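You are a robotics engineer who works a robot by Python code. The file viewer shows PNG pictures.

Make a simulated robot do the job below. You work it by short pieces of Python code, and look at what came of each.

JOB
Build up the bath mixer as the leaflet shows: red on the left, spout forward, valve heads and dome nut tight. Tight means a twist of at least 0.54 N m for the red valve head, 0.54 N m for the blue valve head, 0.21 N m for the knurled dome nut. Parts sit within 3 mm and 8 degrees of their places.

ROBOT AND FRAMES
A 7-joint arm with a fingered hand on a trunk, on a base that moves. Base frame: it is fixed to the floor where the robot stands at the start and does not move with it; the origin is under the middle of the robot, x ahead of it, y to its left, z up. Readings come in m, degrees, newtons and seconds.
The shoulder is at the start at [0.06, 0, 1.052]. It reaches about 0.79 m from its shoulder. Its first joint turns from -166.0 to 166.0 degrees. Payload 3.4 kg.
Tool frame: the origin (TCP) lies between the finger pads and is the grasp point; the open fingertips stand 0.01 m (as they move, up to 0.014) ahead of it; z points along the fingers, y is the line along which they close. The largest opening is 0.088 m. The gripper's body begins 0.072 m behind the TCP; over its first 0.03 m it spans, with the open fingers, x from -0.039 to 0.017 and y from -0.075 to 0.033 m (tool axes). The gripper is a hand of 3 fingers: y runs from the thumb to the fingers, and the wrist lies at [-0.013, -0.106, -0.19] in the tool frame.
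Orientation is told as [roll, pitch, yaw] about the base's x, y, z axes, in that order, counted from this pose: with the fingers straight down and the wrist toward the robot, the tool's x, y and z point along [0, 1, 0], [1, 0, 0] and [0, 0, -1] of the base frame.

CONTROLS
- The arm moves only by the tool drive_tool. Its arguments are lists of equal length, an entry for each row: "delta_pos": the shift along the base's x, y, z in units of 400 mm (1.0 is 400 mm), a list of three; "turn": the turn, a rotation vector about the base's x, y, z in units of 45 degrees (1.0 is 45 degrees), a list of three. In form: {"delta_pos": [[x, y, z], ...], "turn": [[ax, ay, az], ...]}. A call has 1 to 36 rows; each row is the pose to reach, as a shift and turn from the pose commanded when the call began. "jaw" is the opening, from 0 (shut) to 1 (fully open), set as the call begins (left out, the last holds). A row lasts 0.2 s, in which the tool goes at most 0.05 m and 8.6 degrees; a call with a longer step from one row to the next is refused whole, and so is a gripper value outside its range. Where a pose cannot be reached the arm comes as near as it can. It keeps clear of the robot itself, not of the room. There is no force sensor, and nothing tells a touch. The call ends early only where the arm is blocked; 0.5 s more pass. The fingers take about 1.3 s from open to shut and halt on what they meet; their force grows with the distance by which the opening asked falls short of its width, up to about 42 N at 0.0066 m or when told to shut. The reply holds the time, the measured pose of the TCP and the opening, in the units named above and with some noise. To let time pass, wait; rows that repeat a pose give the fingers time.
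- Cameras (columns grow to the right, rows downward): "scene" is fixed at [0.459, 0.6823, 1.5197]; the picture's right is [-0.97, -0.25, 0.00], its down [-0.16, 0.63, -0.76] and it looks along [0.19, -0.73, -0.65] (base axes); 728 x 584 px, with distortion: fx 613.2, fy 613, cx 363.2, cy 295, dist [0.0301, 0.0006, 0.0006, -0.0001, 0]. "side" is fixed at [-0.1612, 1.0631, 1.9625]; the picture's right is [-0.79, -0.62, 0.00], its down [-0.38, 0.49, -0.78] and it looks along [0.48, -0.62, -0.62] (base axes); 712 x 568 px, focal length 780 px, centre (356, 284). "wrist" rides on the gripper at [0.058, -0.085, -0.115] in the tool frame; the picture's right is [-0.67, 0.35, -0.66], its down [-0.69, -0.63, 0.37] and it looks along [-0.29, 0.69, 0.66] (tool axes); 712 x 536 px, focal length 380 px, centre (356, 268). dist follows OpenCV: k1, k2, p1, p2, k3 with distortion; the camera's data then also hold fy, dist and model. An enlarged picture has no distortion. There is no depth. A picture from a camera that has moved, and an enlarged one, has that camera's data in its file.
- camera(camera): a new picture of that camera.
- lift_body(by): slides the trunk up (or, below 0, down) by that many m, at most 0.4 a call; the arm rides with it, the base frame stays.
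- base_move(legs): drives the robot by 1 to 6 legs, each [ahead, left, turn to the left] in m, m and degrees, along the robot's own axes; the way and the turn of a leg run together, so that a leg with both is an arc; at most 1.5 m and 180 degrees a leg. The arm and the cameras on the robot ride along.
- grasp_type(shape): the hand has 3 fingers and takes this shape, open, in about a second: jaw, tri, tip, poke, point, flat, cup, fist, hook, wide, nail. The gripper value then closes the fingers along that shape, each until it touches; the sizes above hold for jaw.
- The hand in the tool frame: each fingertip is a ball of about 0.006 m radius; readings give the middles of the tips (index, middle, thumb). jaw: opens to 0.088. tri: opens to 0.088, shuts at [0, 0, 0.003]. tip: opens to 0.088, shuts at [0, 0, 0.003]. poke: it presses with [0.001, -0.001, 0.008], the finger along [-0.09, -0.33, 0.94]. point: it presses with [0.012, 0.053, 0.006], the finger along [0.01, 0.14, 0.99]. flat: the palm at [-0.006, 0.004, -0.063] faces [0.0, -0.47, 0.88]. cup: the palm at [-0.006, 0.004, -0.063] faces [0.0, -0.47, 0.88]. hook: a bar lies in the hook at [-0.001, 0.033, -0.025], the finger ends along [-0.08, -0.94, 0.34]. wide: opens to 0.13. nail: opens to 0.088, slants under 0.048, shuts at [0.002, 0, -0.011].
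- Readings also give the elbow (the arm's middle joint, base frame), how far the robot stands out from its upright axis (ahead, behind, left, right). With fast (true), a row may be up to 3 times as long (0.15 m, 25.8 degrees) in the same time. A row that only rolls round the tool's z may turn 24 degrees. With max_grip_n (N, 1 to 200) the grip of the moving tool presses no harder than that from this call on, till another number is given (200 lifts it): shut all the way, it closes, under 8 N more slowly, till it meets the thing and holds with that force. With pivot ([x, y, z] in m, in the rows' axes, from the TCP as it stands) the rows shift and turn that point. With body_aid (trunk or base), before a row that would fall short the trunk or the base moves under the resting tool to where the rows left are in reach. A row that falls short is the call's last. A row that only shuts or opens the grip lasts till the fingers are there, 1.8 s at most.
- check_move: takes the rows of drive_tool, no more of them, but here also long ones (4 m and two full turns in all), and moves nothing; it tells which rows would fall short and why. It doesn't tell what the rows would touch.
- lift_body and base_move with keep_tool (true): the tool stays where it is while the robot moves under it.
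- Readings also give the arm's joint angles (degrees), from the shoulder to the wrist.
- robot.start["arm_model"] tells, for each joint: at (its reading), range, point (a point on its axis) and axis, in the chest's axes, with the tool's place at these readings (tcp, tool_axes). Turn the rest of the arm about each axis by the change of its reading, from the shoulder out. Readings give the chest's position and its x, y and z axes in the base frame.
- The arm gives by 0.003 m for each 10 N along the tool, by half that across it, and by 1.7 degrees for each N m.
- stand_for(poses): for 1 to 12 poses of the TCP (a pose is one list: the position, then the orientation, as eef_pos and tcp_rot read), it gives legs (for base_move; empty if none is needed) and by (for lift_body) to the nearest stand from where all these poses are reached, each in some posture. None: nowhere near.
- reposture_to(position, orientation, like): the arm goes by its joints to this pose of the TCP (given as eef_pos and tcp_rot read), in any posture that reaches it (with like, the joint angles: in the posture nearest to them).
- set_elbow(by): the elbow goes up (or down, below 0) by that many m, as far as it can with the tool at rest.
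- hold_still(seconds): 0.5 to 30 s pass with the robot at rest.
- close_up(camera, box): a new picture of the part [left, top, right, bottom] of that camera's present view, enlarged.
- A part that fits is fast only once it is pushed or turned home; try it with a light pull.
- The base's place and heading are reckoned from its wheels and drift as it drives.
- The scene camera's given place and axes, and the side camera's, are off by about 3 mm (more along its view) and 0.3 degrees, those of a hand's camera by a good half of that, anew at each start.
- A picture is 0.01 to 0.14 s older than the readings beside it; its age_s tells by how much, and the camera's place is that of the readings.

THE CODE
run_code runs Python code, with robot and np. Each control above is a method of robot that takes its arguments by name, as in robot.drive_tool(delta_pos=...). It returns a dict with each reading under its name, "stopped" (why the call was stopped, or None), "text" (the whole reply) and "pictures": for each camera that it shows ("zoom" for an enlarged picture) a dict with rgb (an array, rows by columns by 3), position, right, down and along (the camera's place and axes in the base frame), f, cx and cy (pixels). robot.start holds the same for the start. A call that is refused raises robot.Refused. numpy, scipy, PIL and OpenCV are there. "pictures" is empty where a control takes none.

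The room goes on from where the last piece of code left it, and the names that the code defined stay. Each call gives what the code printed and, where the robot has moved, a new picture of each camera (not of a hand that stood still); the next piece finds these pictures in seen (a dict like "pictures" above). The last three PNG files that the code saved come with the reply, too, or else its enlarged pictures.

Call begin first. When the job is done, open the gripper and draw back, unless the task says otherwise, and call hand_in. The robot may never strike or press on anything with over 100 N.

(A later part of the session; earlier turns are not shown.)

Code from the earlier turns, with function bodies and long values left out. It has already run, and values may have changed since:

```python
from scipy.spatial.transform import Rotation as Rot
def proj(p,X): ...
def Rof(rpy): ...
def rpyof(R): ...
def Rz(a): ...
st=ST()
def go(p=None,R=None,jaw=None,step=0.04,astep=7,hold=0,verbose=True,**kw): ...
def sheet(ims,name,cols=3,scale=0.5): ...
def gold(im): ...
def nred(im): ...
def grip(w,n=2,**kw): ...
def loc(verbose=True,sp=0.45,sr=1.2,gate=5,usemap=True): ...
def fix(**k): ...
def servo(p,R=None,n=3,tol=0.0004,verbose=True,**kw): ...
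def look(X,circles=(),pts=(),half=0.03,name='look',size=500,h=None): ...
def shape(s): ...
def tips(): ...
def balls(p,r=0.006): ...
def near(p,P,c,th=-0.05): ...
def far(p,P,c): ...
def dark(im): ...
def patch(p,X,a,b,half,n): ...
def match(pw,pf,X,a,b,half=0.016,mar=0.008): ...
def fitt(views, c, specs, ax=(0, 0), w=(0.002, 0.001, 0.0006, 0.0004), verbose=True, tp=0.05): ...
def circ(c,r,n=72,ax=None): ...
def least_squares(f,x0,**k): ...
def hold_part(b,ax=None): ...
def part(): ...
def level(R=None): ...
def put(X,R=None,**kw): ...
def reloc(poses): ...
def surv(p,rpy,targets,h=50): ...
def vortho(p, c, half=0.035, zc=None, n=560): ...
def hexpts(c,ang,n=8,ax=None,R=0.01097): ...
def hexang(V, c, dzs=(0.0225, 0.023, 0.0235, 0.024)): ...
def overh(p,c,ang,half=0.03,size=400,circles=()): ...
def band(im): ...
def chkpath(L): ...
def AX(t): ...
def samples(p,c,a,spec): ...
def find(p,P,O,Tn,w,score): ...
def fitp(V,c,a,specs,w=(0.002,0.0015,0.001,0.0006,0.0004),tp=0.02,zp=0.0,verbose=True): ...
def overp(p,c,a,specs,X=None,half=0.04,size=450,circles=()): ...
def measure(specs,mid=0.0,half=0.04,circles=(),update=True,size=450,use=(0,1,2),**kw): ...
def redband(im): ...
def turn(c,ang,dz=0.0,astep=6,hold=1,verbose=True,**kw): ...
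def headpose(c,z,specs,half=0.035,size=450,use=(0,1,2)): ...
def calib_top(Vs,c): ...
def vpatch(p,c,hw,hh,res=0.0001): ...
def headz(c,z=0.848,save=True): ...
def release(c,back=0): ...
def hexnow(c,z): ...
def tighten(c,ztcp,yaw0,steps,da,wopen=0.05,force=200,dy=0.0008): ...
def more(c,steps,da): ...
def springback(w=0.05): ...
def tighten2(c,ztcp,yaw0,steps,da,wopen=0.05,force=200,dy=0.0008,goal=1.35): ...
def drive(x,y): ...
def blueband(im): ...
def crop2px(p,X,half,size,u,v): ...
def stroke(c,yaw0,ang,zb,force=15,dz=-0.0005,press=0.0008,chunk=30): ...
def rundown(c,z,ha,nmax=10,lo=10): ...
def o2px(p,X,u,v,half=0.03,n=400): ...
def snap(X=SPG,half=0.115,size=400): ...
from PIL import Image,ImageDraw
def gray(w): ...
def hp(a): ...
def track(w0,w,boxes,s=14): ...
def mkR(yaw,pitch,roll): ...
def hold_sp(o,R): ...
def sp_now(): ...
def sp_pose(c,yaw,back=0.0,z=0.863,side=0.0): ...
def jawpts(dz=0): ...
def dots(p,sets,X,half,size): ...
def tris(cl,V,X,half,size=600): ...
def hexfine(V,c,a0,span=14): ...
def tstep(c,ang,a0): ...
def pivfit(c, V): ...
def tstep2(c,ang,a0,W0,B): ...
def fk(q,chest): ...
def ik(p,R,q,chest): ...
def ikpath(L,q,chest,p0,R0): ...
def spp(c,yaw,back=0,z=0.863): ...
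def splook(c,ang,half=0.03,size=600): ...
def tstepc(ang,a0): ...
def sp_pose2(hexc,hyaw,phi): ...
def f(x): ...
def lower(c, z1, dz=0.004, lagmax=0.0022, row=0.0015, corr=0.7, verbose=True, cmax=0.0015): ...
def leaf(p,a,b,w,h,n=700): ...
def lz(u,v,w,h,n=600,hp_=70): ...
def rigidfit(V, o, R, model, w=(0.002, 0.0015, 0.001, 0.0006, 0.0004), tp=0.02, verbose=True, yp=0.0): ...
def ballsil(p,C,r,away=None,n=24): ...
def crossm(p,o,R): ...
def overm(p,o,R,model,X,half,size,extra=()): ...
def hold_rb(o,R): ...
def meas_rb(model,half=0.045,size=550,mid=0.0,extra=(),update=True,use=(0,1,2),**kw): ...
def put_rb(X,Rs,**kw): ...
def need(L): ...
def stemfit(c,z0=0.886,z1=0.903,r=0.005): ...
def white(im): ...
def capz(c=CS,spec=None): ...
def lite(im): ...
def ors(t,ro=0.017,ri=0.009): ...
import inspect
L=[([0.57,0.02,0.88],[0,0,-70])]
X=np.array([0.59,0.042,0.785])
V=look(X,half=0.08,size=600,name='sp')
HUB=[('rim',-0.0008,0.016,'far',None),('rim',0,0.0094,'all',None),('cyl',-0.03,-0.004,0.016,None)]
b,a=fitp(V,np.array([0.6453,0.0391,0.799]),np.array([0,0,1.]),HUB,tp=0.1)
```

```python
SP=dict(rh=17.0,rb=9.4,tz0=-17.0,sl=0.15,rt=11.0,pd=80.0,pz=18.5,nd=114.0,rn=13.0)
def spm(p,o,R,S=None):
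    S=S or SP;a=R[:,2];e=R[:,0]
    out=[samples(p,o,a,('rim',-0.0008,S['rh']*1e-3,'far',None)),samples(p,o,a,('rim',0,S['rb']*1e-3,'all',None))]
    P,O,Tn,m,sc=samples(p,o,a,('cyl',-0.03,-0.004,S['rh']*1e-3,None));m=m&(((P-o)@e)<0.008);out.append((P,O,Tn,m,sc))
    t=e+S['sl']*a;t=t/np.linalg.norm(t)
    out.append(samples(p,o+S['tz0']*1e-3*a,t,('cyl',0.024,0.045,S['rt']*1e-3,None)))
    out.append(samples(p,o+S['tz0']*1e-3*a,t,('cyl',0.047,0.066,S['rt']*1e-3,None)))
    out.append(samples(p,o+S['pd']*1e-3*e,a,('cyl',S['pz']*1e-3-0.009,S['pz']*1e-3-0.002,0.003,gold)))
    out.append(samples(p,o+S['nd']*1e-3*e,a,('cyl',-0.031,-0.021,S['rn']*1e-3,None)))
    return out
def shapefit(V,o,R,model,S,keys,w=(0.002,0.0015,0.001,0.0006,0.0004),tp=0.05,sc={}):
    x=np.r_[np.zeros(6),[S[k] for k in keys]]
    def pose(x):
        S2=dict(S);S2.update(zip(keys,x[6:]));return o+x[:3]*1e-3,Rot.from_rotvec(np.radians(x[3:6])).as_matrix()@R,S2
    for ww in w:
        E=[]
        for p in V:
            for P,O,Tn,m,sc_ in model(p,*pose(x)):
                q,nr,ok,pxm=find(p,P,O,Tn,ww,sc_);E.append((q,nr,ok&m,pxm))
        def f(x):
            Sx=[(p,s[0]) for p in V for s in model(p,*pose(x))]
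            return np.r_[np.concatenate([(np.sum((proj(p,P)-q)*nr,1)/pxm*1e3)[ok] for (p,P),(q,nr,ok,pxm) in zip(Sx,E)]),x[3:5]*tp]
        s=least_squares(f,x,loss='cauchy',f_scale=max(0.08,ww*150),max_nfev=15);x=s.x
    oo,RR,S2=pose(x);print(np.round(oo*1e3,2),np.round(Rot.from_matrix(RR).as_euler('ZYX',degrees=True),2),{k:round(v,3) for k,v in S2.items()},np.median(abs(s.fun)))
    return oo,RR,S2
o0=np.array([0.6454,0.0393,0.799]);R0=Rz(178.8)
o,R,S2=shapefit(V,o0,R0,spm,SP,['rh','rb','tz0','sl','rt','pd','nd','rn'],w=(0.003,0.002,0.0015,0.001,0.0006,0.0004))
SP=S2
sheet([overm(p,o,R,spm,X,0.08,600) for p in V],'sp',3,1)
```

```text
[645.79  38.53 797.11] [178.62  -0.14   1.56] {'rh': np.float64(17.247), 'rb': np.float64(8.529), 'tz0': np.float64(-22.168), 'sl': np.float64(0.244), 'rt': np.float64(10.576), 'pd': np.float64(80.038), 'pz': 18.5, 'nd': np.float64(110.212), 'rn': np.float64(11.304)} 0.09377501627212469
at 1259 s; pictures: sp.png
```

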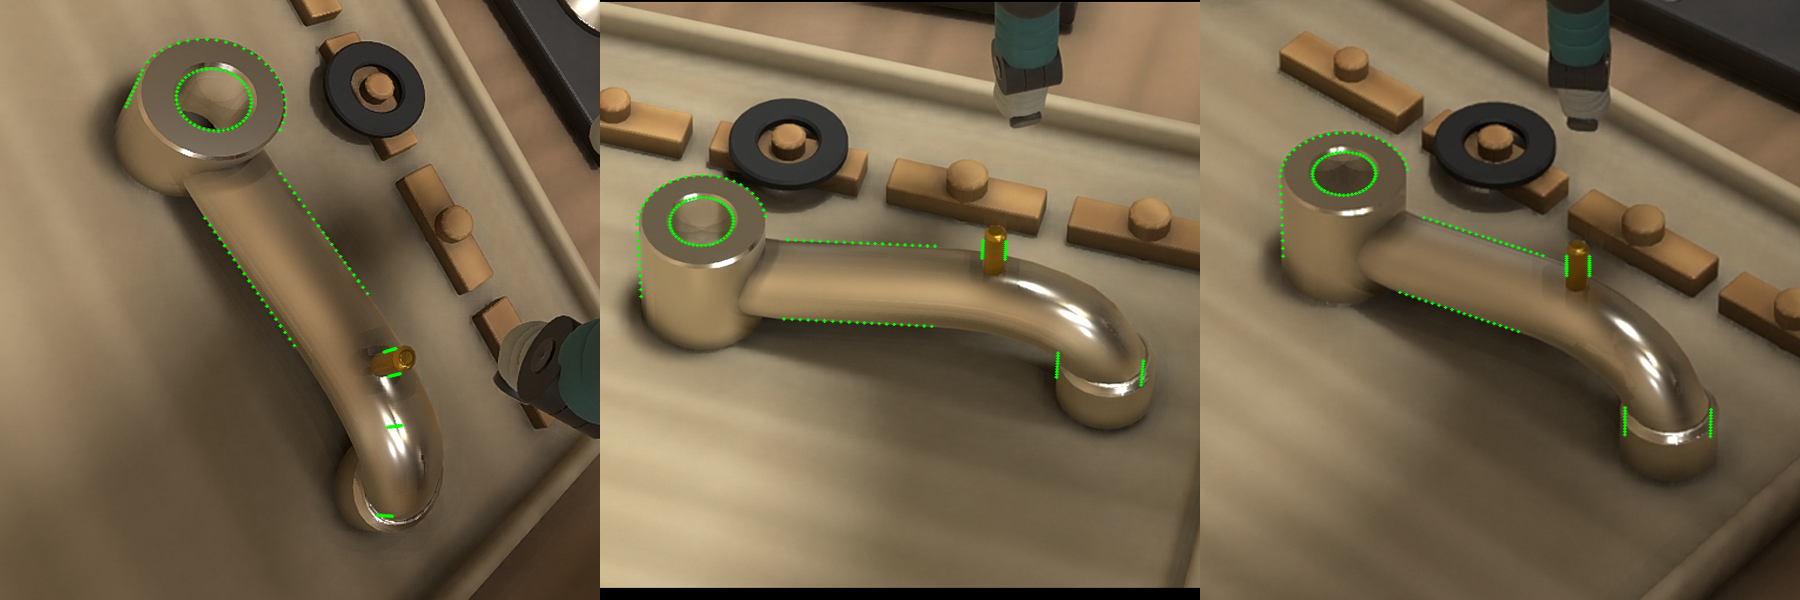

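```python
SP=dict(rh=17.0,rb=9.4,tz0=-23.5,sl=0.244,rt=10.5,pd=80.0,pz=18.5,nd=112.0,rn=12.5,H=34.0,rf=16.2)
def spm(p,o,R,S=None):
    S=S or SP;a=R[:,2];e=R[:,0]
    out=[samples(p,o,a,('rim',-0.0008,S['rh']*1e-3,'far',None)),samples(p,o,a,('rim',0,S['rb']*1e-3,'near',None))]
    P,O,Tn,m,sc=samples(p,o,a,('cyl',-0.03,-0.004,S['rh']*1e-3,None));m=m&(((P-o)@e)<0.008);out.append((P,O,Tn,m,sc))
    P,O,Tn,m,sc=samples(p,o,a,('rim',-S['H']*1e-3+0.0008,S['rh']*1e-3,'near',None));m=m&(((P-o)@e)<0.008);out.append((P,O,Tn,m,sc))
    t=e+S['sl']*a;t=t/np.linalg.norm(t)
    out.append(samples(p,o+S['tz0']*1e-3*a,t,('cyl',0.024,0.045,S['rt']*1e-3,None)))
    out.append(samples(p,o+S['tz0']*1e-3*a,t,('cyl',0.047,0.066,S['rt']*1e-3,None)))
    out.append(samples(p,o+S['pd']*1e-3*e,a,('cyl',S['pz']*1e-3-0.009,S['pz']*1e-3-0.002,0.003,gold)))
    out.append(ballsil(p,o+S['pd']*1e-3*e+(S['pz']*1e-3-0.0025)*a,0.003,a))
    if p is not None and np.linalg.norm(p['position']-o)>0.4:
        out.append(samples(p,o+S['nd']*1e-3*e,a,('cyl',-0.032,-0.024,S['rn']*1e-3,None)))
    return out
o,R,S2=shapefit(V,np.array([0.6454,0.0393,0.7985]),Rz(178.7),spm,SP,['rh','rb','tz0','sl','rt','pd','nd','rn','H','pz'],w=(0.001,0.0008,0.0006,0.0004),tp=1.0)
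SP=S2;SPO=(o,R)
sheet([overm(p,o,R,spm,X,0.08,600) for p in V]+[overm(p,o,R,spm,o-[0,0,0.015],0.03,600) for p in V],'sp',3,1)
```

```text
[645.96  38.14 797.36] [178.    -0.41  -0.27] {'rh': np.float64(17.178), 'rb': np.float64(9.212), 'tz0': np.float64(-22.77), 'sl': np.float64(0.242), 'rt': np.float64(10.082), 'pd': np.float64(80.343), 'pz': np.float64(20.264), 'nd': np.float64(112.158), 'rn': np.float64(12.899), 'H': np.float64(34.859), 'rf': 16.2} 0.07166543825455701
at 1259 s; pictures: sp.png
```

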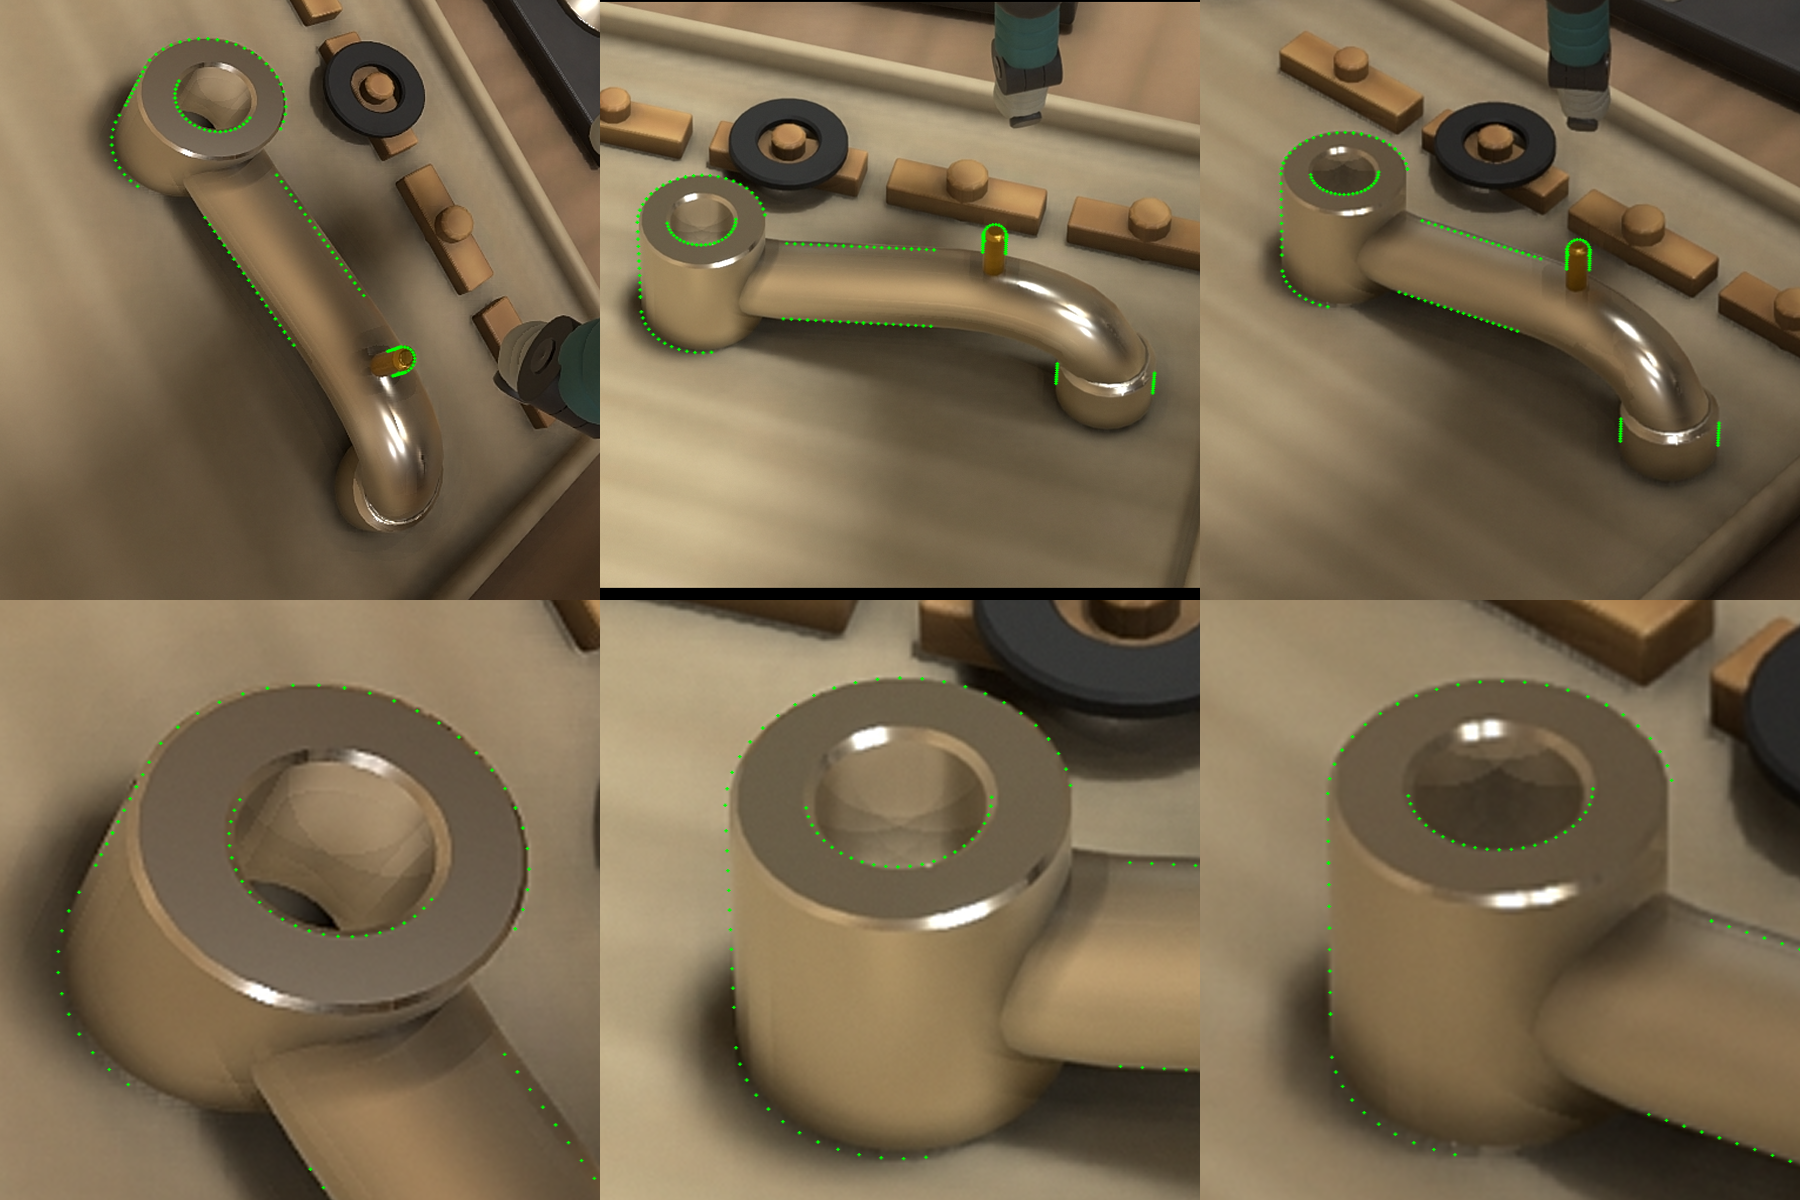

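```python
SP.update(rh=17.05,rb=9.4,H=34.0,rt=10.5,pd=80.0,tz0=-23.0,sl=0.243,nd=112.0,rn=12.7,pz=19.3)
o=np.array([0.6455,0.039,0.7985]);R=Rz(178.6)
G=o+R@[0.045,0,0];G[2]=0.7875
print(G)
yw=-91.4
L=[([G[0],G[1],0.84],[0,0,yw]),(G,[0,0,yw])]
print(chkpath(L))
L2=L+[([G[0],G[1],1.0],[0,0,yw]),([0.6,-0.244,1.0],[0,0,-88]),([0.6,-0.244,0.86],[0,0,-88])]
print(chkpath(L2))
print(st.last["joints allow a turn about the tool's z of"], [j['range'] for j in robot.start['arm_model']['joints']] if 'joints' in robot.start['arm_model'] else robot.start['arm_model'])
```

```text
[0.6005 0.0401 0.7875]
(13, 'would fall short: row 7, 8, 9, 10, 11, 12, 13 (row 7: joint 6 at its end (1 is at the shoulder); short by 0.002 m and 7.0 degrees; the last pose is in reach with the trunk moved by -0.4 m; with body_aid the robot looks for a place from which the rows are in reach)')
(21, 'would fall short: row 7, 8, 9, 10, 11, 12, 13, 14, 15, 16, 17, 18, 19, 20, 21 (row 7: joint 6 at its end (1 is at the shoulder); short by 0.002 m and 7.0 degrees; the last pose is in reach with the trunk moved by -0.3 m; with body_aid the robot looks for a place from which the rows are in reach)')
[160.0, -30.0] {'at': [81.23, -39.65, 102.16, 81.42, 21.67, 55.47, 28.97], 'range': [[-164.0, 164.0], [-84.0, 118.0], [-147.0, 147.0], [2.0, 147.0], [-164.0, 164.0], [-115.0, 115.0], [-172.0, 172.0]], 'point': [[0.0605, -0.0011, -0.1532], [0.0605, -0.0013, 0.0003], [0.053, 0.0479, 0.0605], [0.0676, 0.1733, 0.1964], [0.1506, 0.2328, 0.2214], [0.3441, 0.3172, 0.2176], [0.3863, 0.3174, 0.1617]], 'axis': [[-0.0005, 0.0012, -1.0], [0.9883, 0.1524, -0.0003], [-0.0968, 0.6297, 0.7707], [-0.3233, 0.7125, -0.6228], [0.9164, 0.3999, -0.0181], [-0.3876, 0.875, -0.2899], [0.6019, 0.0021, -0.7985]], 'slides': [False, False, False,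 False, False, False, False], 'tcp': [0.45, 0.3304, 0.0278], 'tool_axes': [[-0.001, 1.0, 0.0018], [1.0, 0.001, 0.0001], [0.0001, 0.0018, -1.0]]}
at 1259 s; pictures: scene, wrist, side
```

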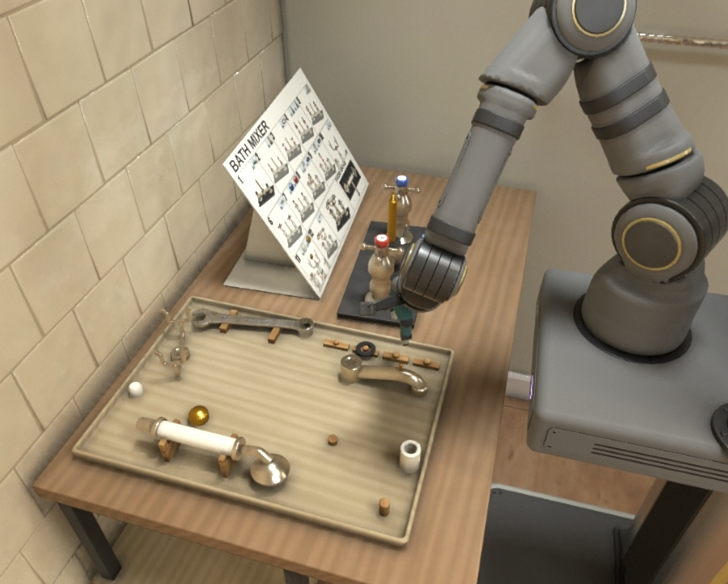

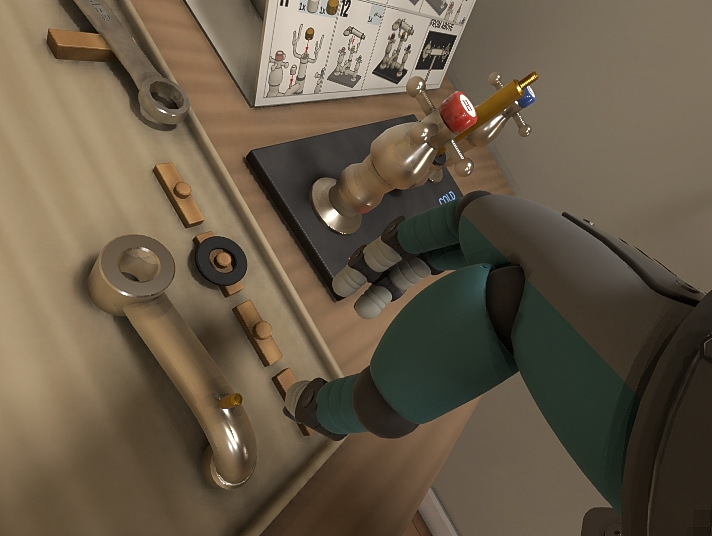

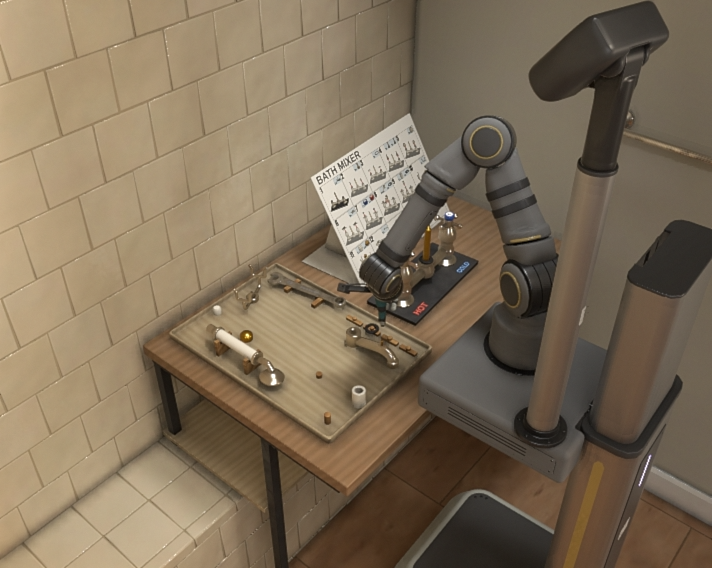

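```python
G=o+R@[0.049,0,0];G[2]=0.788
yw=88.6
L=[([0.64,0.04,0.93],[0,0,-60]),([0.68,0.06,0.93],[0,0,10]),([0.62,0.06,0.92],[0,0,yw]),([G[0],G[1],0.84],[0,0,yw])]
L2=L+[(G,[0,0,yw]),([G[0],G[1],1.0],[0,0,yw]),([0.595,-0.244,1.0],[0,0,92]),([0.595,-0.244,0.86],[0,0,92])]
print(chkpath(L));print(chkpath(L2))
ikpath([(np.array(p),Rof(r)) for p,r in L2],np.array(st.last['joint angles']),np.array(st.last['chest position']),st.p,st.R)
```

```text
(24, 'would fall short: row 6, 7, 8, 9, 10, 11, 12, 13, 14, 15, 16, 17, 18, 21, 22, 23, 24 (row 6: joint 6 at its end (1 is at the shoulder); short by 0.004 m and 8.0 degrees; the last pose is in reach with the trunk moved by -0.1 m; with body_aid the robot looks for a place from which the rows are in reach)')
(33, 'would fall short: row 6, 7, 8, 9, 10, 11, 12, 13, 14, 15, 16, 17, 18, 21, 22, 23, 24, 25, 26, 27, 28, 29, 30, 31, 32, 33 (row 6: joint 6 at its end (1 is at the shoulder); short by 0.004 m and 8.0 degrees; the last pose is in reach with the trunk moved by -0.05 m; with body_aid the robot looks for a place from which the rows are in reach)')
[0.64 0.04 0.93] [ -1. 132.  93.  11. -75. 200.  37.] e 0.0382 elbow [0.46 0.04 0.93]
[0.68 0.06 0.93] [-17. 131. 112.   8. -70. 231. 103.] e 0.0001 elbow [0.45 0.09 0.94]
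[0.62 0.06 0.92] [-69. 136. 125. -61. -65. 261. 195.] e 0.0000 elbow [0.31 0.19 0.93]
[0.597 0.04  0.84 ] [-59. 148. 122. -41. -64. 251. 190.] e 0.0000 elbow [0.32 0.15 0.89]
[0.597 0.04  0.788] [-33. 154. 104. -15. -72. 243. 180.] e 0.0000 elbow [0.35 0.09 0.87]
[0.597 0.04  1.   ] [-82. 129. 128. -85. -62. 272. 203.] e 0.0000 elbow [0.27 0.22 0.95]
[ 0.595 -0.244  1.   ] [ -7. 155.  77. -67. -57. 273. 240.] e 0.0000 elbow [0.36 0.05 0.86]
[ 0.595 -0.244  0.86 ] [ 25. 151.  67. -25. -73. 250. 220.] e 0.0000 elbow [ 0.38 -0.02  0.87]
at 1259 s; pictures: scene, wrist, side
```

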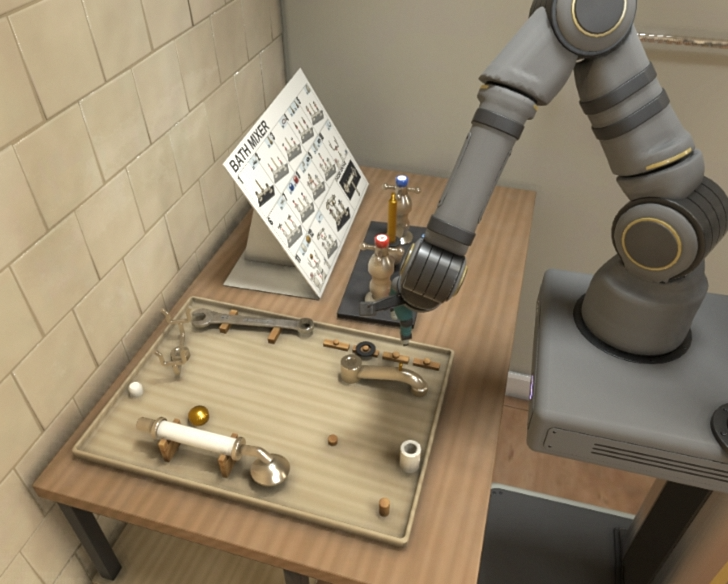

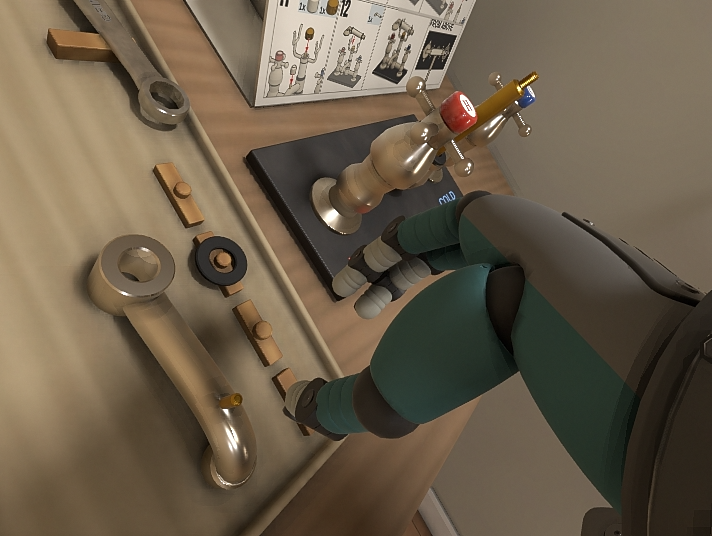

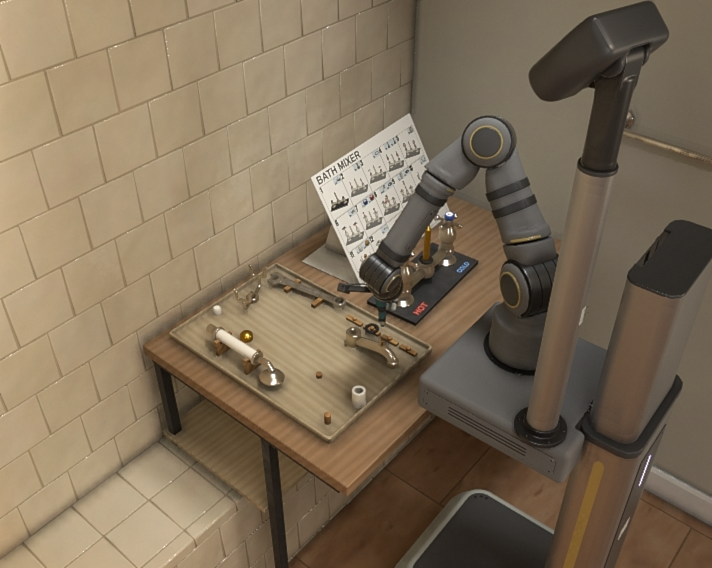

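```python
import types
mine={'Pc','L','b','a','X','V','ims','full','SPV','HUB','T','SP','o0','R0','o','R','S2','SPO','G','yw','L2','ok','f','l','e'}
def gl(code):
    import dis
    s={i.argval for i in dis.get_instructions(code) if i.opname=='LOAD_GLOBAL'}
    for c in code.co_consts:
        if isinstance(c,types.CodeType): s|=gl(c)
    return s
USED=set()
for k,v in list(globals().items()):
    if isinstance(v,types.FunctionType) and v.__globals__ is globals():
        u=gl(v.__code__);USED|=u
        if u&mine: print(k,u&mine)
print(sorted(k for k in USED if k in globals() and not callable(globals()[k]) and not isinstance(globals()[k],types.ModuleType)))
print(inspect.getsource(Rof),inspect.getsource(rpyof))
```

```text
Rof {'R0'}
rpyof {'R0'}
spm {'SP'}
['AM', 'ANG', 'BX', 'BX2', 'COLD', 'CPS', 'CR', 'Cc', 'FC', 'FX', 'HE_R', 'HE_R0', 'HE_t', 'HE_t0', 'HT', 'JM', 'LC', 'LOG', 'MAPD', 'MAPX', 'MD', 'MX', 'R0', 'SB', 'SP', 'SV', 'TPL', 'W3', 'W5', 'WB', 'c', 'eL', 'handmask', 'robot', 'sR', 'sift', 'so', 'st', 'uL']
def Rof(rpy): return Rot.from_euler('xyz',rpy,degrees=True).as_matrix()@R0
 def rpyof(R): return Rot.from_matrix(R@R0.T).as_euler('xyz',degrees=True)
at 1259 s; pictures: none, as the robot has not moved
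```

```python
R0=np.array([[0,1,0],[1,0,0],[0,0,-1.]])
print(rpyof(st.R),rpyof(st.mR))
for k,v in list(globals().items()):
    if isinstance(v,types.FunctionType) and v.__globals__ is globals() and gl(v.__code__)&{'c','sR','so'}: print(k)
G=o+R@[0.049,0,0];G[2]=0.788
yw=88.6
L=[([0.64,0.04,0.93],[0,0,-60]),([0.68,0.06,0.93],[0,0,10]),([0.62,0.06,0.92],[0,0,yw]),([G[0],G[1],0.84],[0,0,yw])]
L2=L+[(G,[0,0,yw]),([G[0],G[1],1.0],[0,0,yw]),([0.595,-0.244,1.0],[0,0,92]),([0.595,-0.244,0.86],[0,0,92])]
print(chkpath(L));print(chkpath(L2))
ikpath([(np.array(p),Rof(r)) for p,r in L2],np.array(st.last['joint angles']),np.array(st.last['chest position']),st.p,st.R)
L3=[([G[0],G[1],0.84],[0,0,-91.4]),(G,[0,0,-91.4]),([G[0],G[1],1.0],[0,0,-91.4]),([0.6,-0.244,1.0],[0,0,-88]),([0.6,-0.244,0.86],[0,0,-88])]
print(chkpath(L3))
ikpath([(np.array(p),Rof(r)) for p,r in L3],np.array(st.last['joint angles']),np.array(st.last['chest position']),st.p,st.R)
Image.fromarray(np.zeros((8,8,3),np.uint8)).save('x.png')
```

```text
[  0.1317   0.4977 -70.1469] [  0.1317   0.4977 -70.1469]
cam_
spp
(13, 'every row is in reach')
(22, 'every row is in reach')
[0.64 0.04 0.93] [ 30.  31.  57. 123. -75.  66. 133.] e 0.0000 elbow [ 0.41 -0.05  1.32]
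[0.68 0.06 0.93] [ 51.  28.  60. 128. -94.  17.  77.] e 0.0000 elbow [ 0.37 -0.09  1.33]
[0.62 0.06 0.92] [ 71.  82.  87. 114. -54.  60. -56.] e 0.0000 elbow [ 0.38 -0.23  1.14]
[0.597 0.04  0.84 ] [ 76.  87.  76. 117. -61.  53. -61.] e 0.0000 elbow [ 0.36 -0.24  1.11]
[0.597 0.04  0.788] [ 73.  92.  69. 114. -66.  49. -64.] e 0.0000 elbow [ 0.37 -0.24  1.08]
[0.597 0.04  1.   ] [ 78.  77.  99. 117. -45.  69. -54.] e 0.0000 elbow [ 0.35 -0.24  1.17]
[ 0.595 -0.244  1.   ] [ 85.  82.  96.  73. -47. 105. -96.] e 0.0000 elbow [ 0.32 -0.25  1.14]
[ 0.595 -0.244  0.86 ] [  86.   95.   86.   74.  -57.   94. -104.] e 0.0000 elbow [ 0.32 -0.25  1.08]
(11, 'every row is in reach')
[0.597 0.04  0.84 ] [ 17.  49.  46. 116. -71.  75. 165.] e 0.0000 elbow [ 0.47 -0.04  1.26]
[0.597 0.04  0.788] [ 13.  58.  40. 113. -77.  73. 170.] e 0.0000 elbow [ 0.5  -0.03  1.22]
[0.597 0.04  1.   ] [ 32.  23.  64. 116. -50.  85. 144.] e 0.0000 elbow [ 0.38 -0.04  1.34]
[ 0.6   -0.244  1.   ] [ 72.  17.  53. 117. -63.  55. 105.] e 0.0000 elbow [ 0.32 -0.08  1.35]
[ 0.6   -0.244  0.86 ] [ 59.  40.  39. 118. -91.  53. 133.] e 0.0000 elbow [ 0.38 -0.15  1.29]
at 1259 s; pictures: scene, wrist, side, x.png
```

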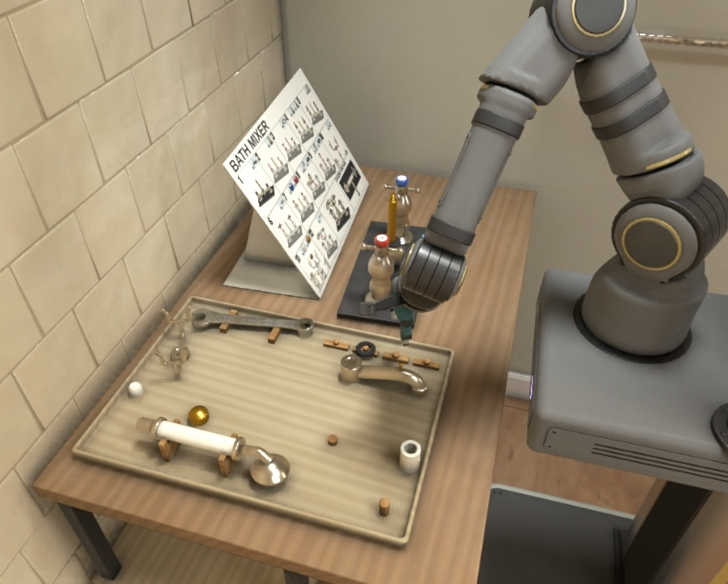

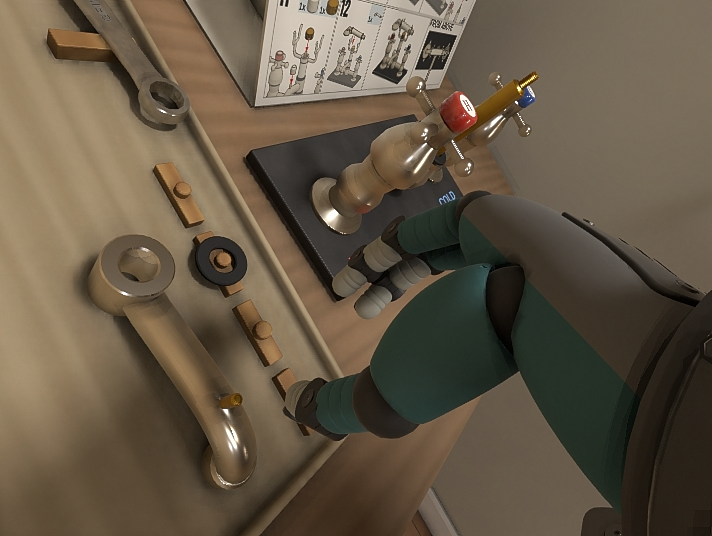

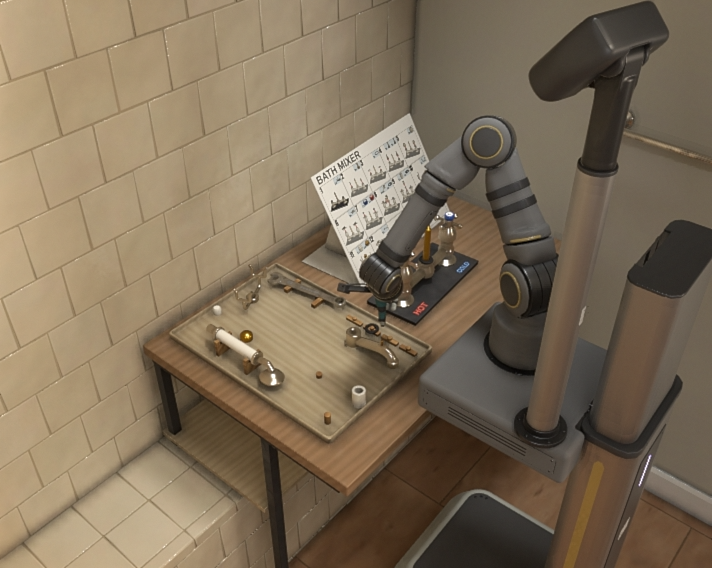

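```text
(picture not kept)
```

```python
need(L2)
for l in L[:3]: go(*l,step=0.03)
grip(0.040,n=1)
go(*L[3],step=0.02,hold=1);fix()
X=np.array([0.6,0.042,0.79])
V=look(X,half=0.07,name=None)
o,R=rigidfit(V,np.array([0.6455,0.039,0.7985]),Rz(178.6),spm,w=(0.0015,0.001,0.0006,0.0004),tp=0.5)
G=o+R@[0.049,0,0];G[2]=0.785
sheet([overm(p,o,R,spm,X,0.07,600,[G[None]]) for p in V],'sp',3,1)
```

```text
t=1259.6 pos=[0.6389 0.0394 0.9288] rot=[ -0.3   0.  -60.3] open=0.0411 stop=None q=[29.9, 30.7, 57.2, 122.7, -74.5, 66.4, 132.7]
t=1262.1 pos=[0.6807 0.061  0.9314] rot=[ 0.1 -0.5  9.9] open=0.0411 stop=None q=[51.3, 27.7, 61.0, 127.8, -94.8, 16.8, 77.4]
t=1264.9 pos=[0.6207 0.0613 0.9207] rot=[-0.1 -0.5 88.5] open=0.0411 stop=None q=[70.8, 81.2, 87.1, 114.1, -52.7, 59.6, -55.9]
t=1266.8 pos=[0.5979 0.0403 0.8403] rot=[-0.1 -0.5 88.4] open=0.0396 stop=None q=[75.4, 87.2, 75.4, 117.1, -60.7, 53.1, -61.7]
loc n 0 corr [0. 0. 0.] p [596.6  39.6 841. ] rpy [-0.1  -0.44 88.34] err [ 0.1 -0.6  1. ]
rigid [645.67  38.78 798.49] ypr [178.23  -0.25   0.56] n 443 med 0.122
Traceback (most recent call last):
  File "code194", line 9, in <module>
    sheet([overm(p,o,R,spm,X,0.07,600,[G[None]]) for p in V],'sp',3,1)
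           ~~~~~^^^^^^^^^^^^^^^^^^^^^^^^^^^^^^^^
  File "code154", line 27, in overm
    return dots(p,[np.concatenate([s[0][s[3]] for s in model(p,o,R)])]+list(extra),X,half,size)
  File "code109", line 14, in dots
    for u,v in (proj(p,S)-o)*s: cv2.circle(im,(int(round(u*8)),int(round(v*8))),9,cols[k%4],-1,cv2.LINE_AA,3)
        ^^^
TypeError: cannot unpack non-iterable numpy.float64 object
at 1267 s; pictures: scene, wrist, side, 2815_zoom.png, 2816_zoom.png, 2817_zoom.png
```

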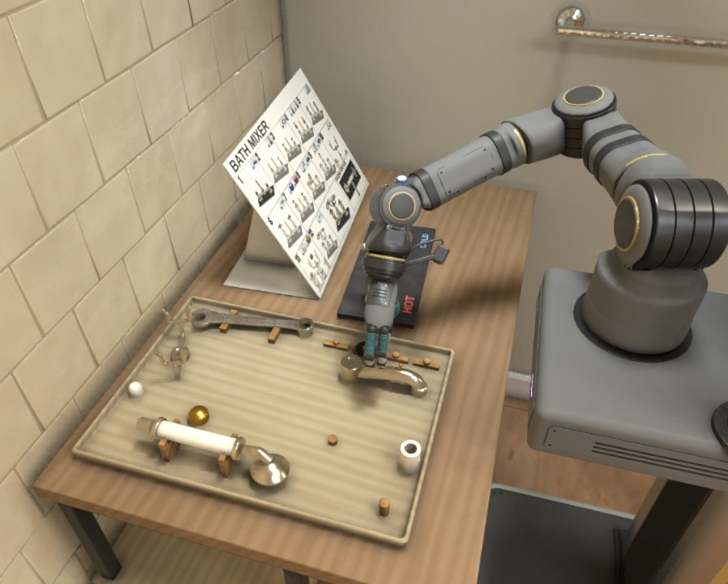

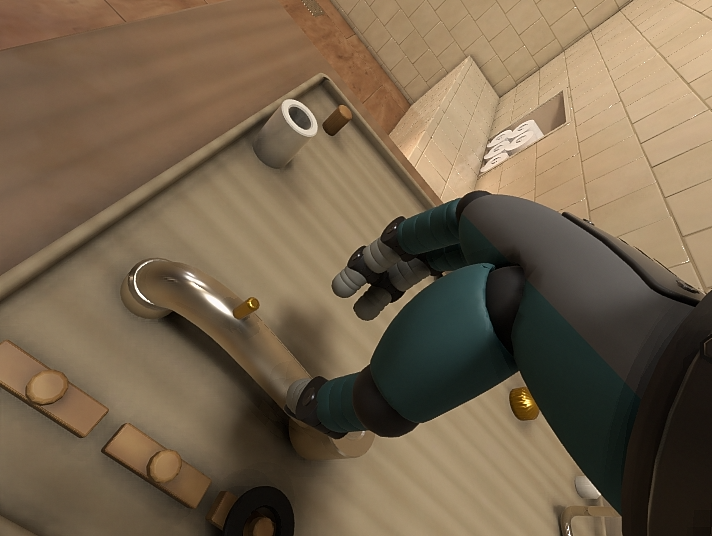

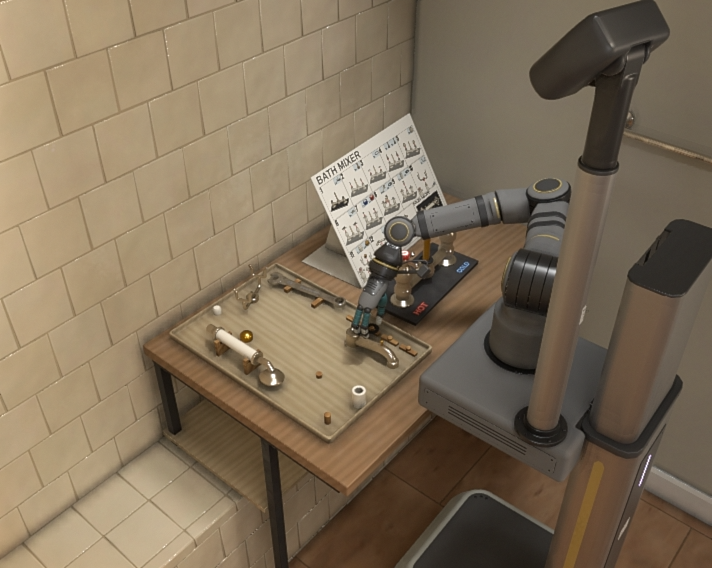

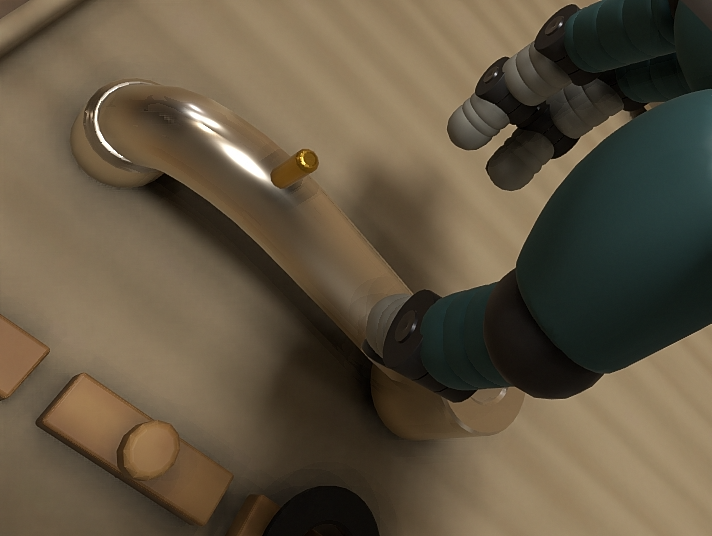

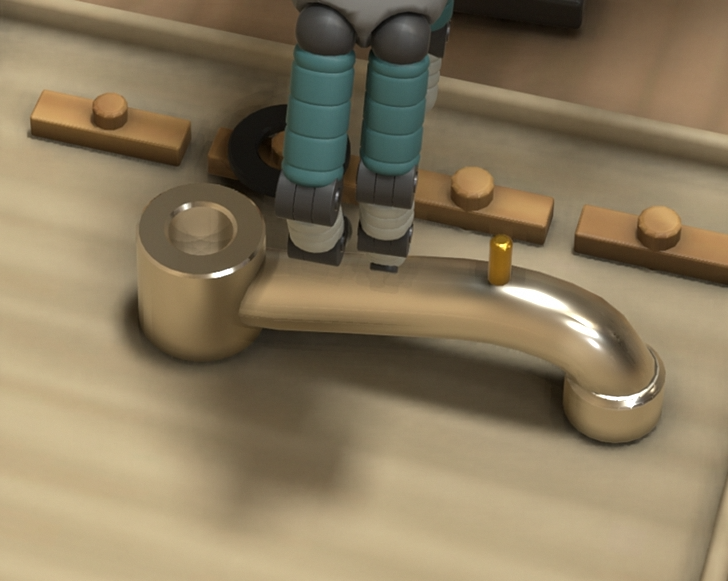

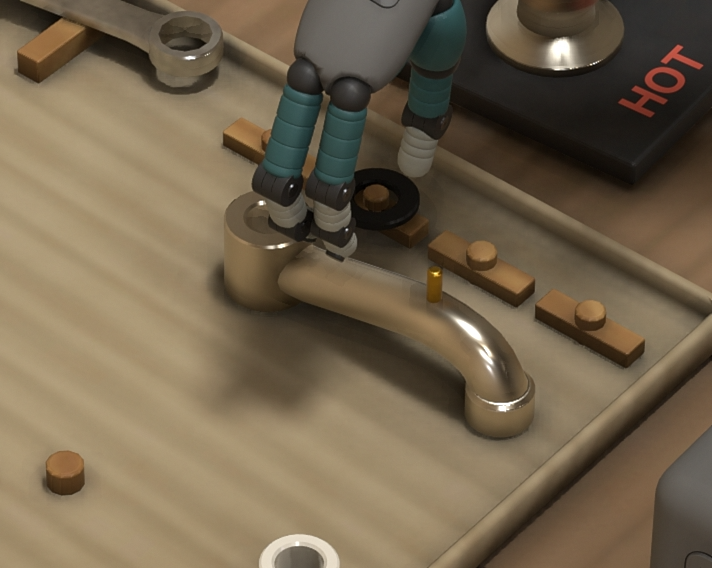

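```python
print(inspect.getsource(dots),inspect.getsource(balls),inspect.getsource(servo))
G=o+R@[0.049,0,0];G[2]=0.7885
go([G[0],G[1],0.805],[0,0,88.4],step=0.012,hold=1)
servo(G,Rof([0,0,88.4]),step=0.005)
X=G.copy()
V=look(X,half=0.06,name=None)
o,R=rigidfit(V,o,R,spm,w=(0.0015,0.001,0.0006,0.0004),tp=0.5)
sheet([overm(p,o,R,spm,X,0.06,600) for p in V],'sp',3,1)
print(R.T@(st.mp-o),st.last['fingertips'])
```

```text
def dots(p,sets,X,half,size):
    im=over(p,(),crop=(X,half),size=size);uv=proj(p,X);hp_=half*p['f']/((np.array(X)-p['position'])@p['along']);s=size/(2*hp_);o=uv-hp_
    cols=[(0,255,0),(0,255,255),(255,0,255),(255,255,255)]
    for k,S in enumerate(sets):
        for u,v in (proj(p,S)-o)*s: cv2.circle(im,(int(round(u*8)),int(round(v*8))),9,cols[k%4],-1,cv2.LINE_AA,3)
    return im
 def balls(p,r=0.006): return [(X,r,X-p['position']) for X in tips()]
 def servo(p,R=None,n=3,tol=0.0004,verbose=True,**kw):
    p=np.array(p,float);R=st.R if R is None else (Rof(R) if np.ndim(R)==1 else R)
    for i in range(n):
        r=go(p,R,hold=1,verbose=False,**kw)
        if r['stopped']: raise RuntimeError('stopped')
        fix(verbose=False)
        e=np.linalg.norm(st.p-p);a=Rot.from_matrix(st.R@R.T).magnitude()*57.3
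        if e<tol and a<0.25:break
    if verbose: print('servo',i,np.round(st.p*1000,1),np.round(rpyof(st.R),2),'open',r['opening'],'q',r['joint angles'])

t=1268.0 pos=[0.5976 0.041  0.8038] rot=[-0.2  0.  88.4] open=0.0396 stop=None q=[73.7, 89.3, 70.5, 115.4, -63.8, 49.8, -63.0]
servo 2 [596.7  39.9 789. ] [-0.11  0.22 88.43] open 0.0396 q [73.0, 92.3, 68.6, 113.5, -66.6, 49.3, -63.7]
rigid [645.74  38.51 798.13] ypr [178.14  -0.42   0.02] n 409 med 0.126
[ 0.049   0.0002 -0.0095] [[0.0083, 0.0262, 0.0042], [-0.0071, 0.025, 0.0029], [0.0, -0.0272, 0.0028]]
at 1270 s; pictures: scene, wrist, side, sp.png
```

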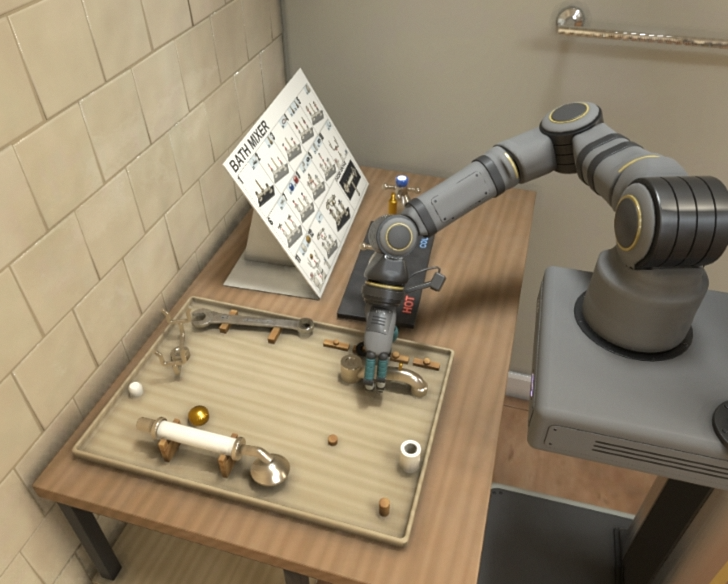

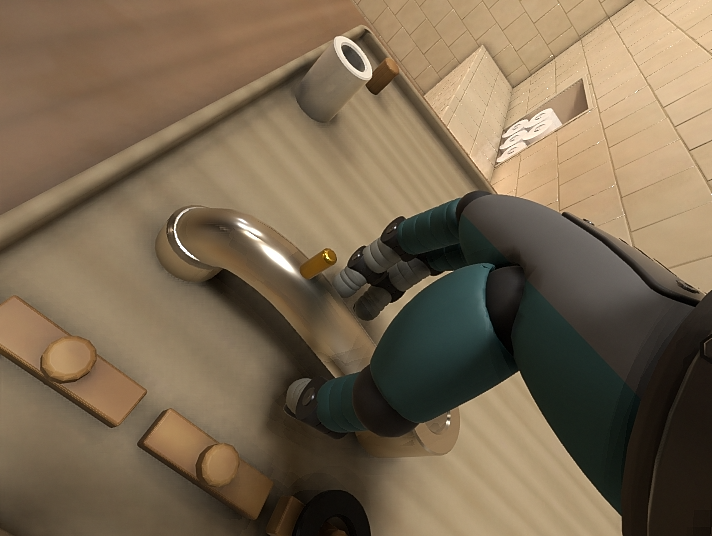

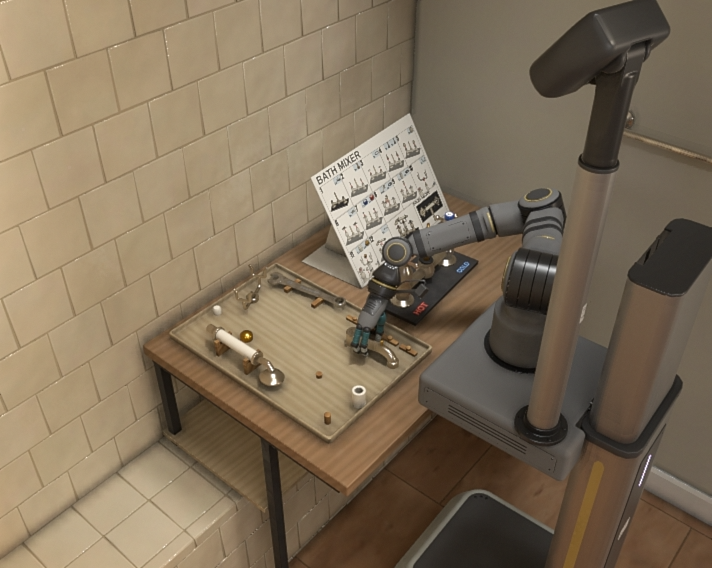

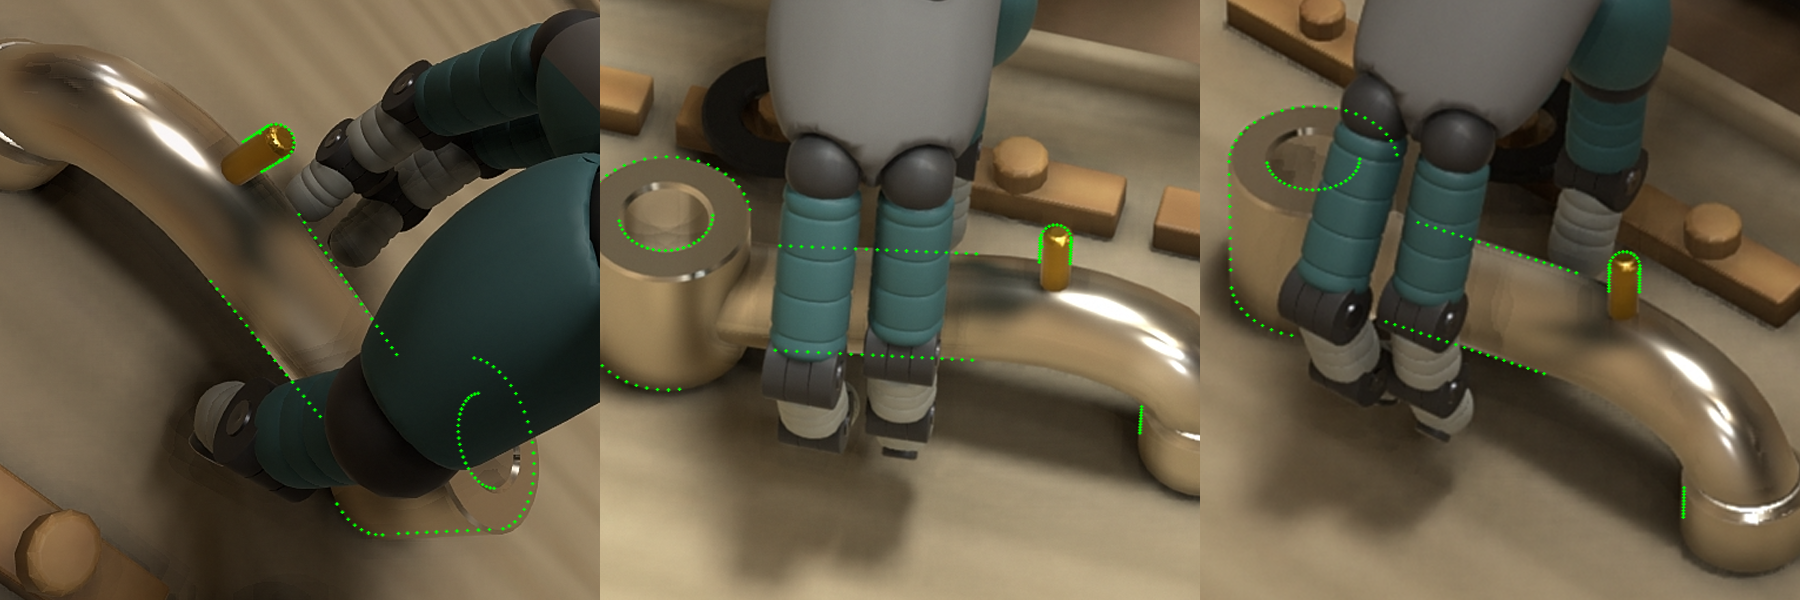

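```python
hold_rb(o,R)
r=grip(0.012,n=3,max_grip_n=5);print(r['opening'],r['fingertips'])
r=grip(0.010,n=2,max_grip_n=18);print(r['opening'],r['fingertips'])
loc();o1,R1=meas_rb(spm,half=0.07,size=500,tp=0.1)
go(st.p+[0,0,0.012],step=0.003,hold=1);loc()
print('expect',sp_now()[0])
o2,R2=meas_rb(spm,half=0.07,size=600,tp=0.05,w=(0.003,0.002,0.001,0.0006,0.0004));print(st.so,st.last['opening'])
```

```text
0.017 [[0.0073, 0.0143, 0.0028], [-0.007, 0.015, 0.0029], [-0.0002, -0.015, 0.002]]
0.0147 [[0.0082, 0.0124, 0.0028], [-0.0061, 0.0149, 0.0029], [0.0002, -0.0135, 0.0012]]
loc n 0 corr [0. 0. 0.] p [596.4  40.  788.3] rpy [-0.22  0.13 88.41] err [-0.3  0.1 -0.7]
rigid [645.78  40.85 798.35] ypr [179.31  -0.42   1.32] n 391 med 0.125
t=1274.4 pos=[0.5977 0.0419 0.8023] rot=[-0.2  0.2 88.4] open=0.0149 stop=None q=[73.4, 90.9, 70.1, 114.7, -65.4, 49.9, -62.8]
loc n 0 corr [0. 0. 0.] p [596.8  41.8 802.7] rpy [-0.21  0.13 88.41] err [0.1 2.  1.7]
expect [0.6462 0.0427 0.8127]
rigid [645.54  42.12 814.09] ypr [179.19   0.48   1.17] n 400 med 0.127
[-0.0488  0.0016 -0.0112] 0.0149
at 1274 s; pictures: scene, wrist, side, look.png
```

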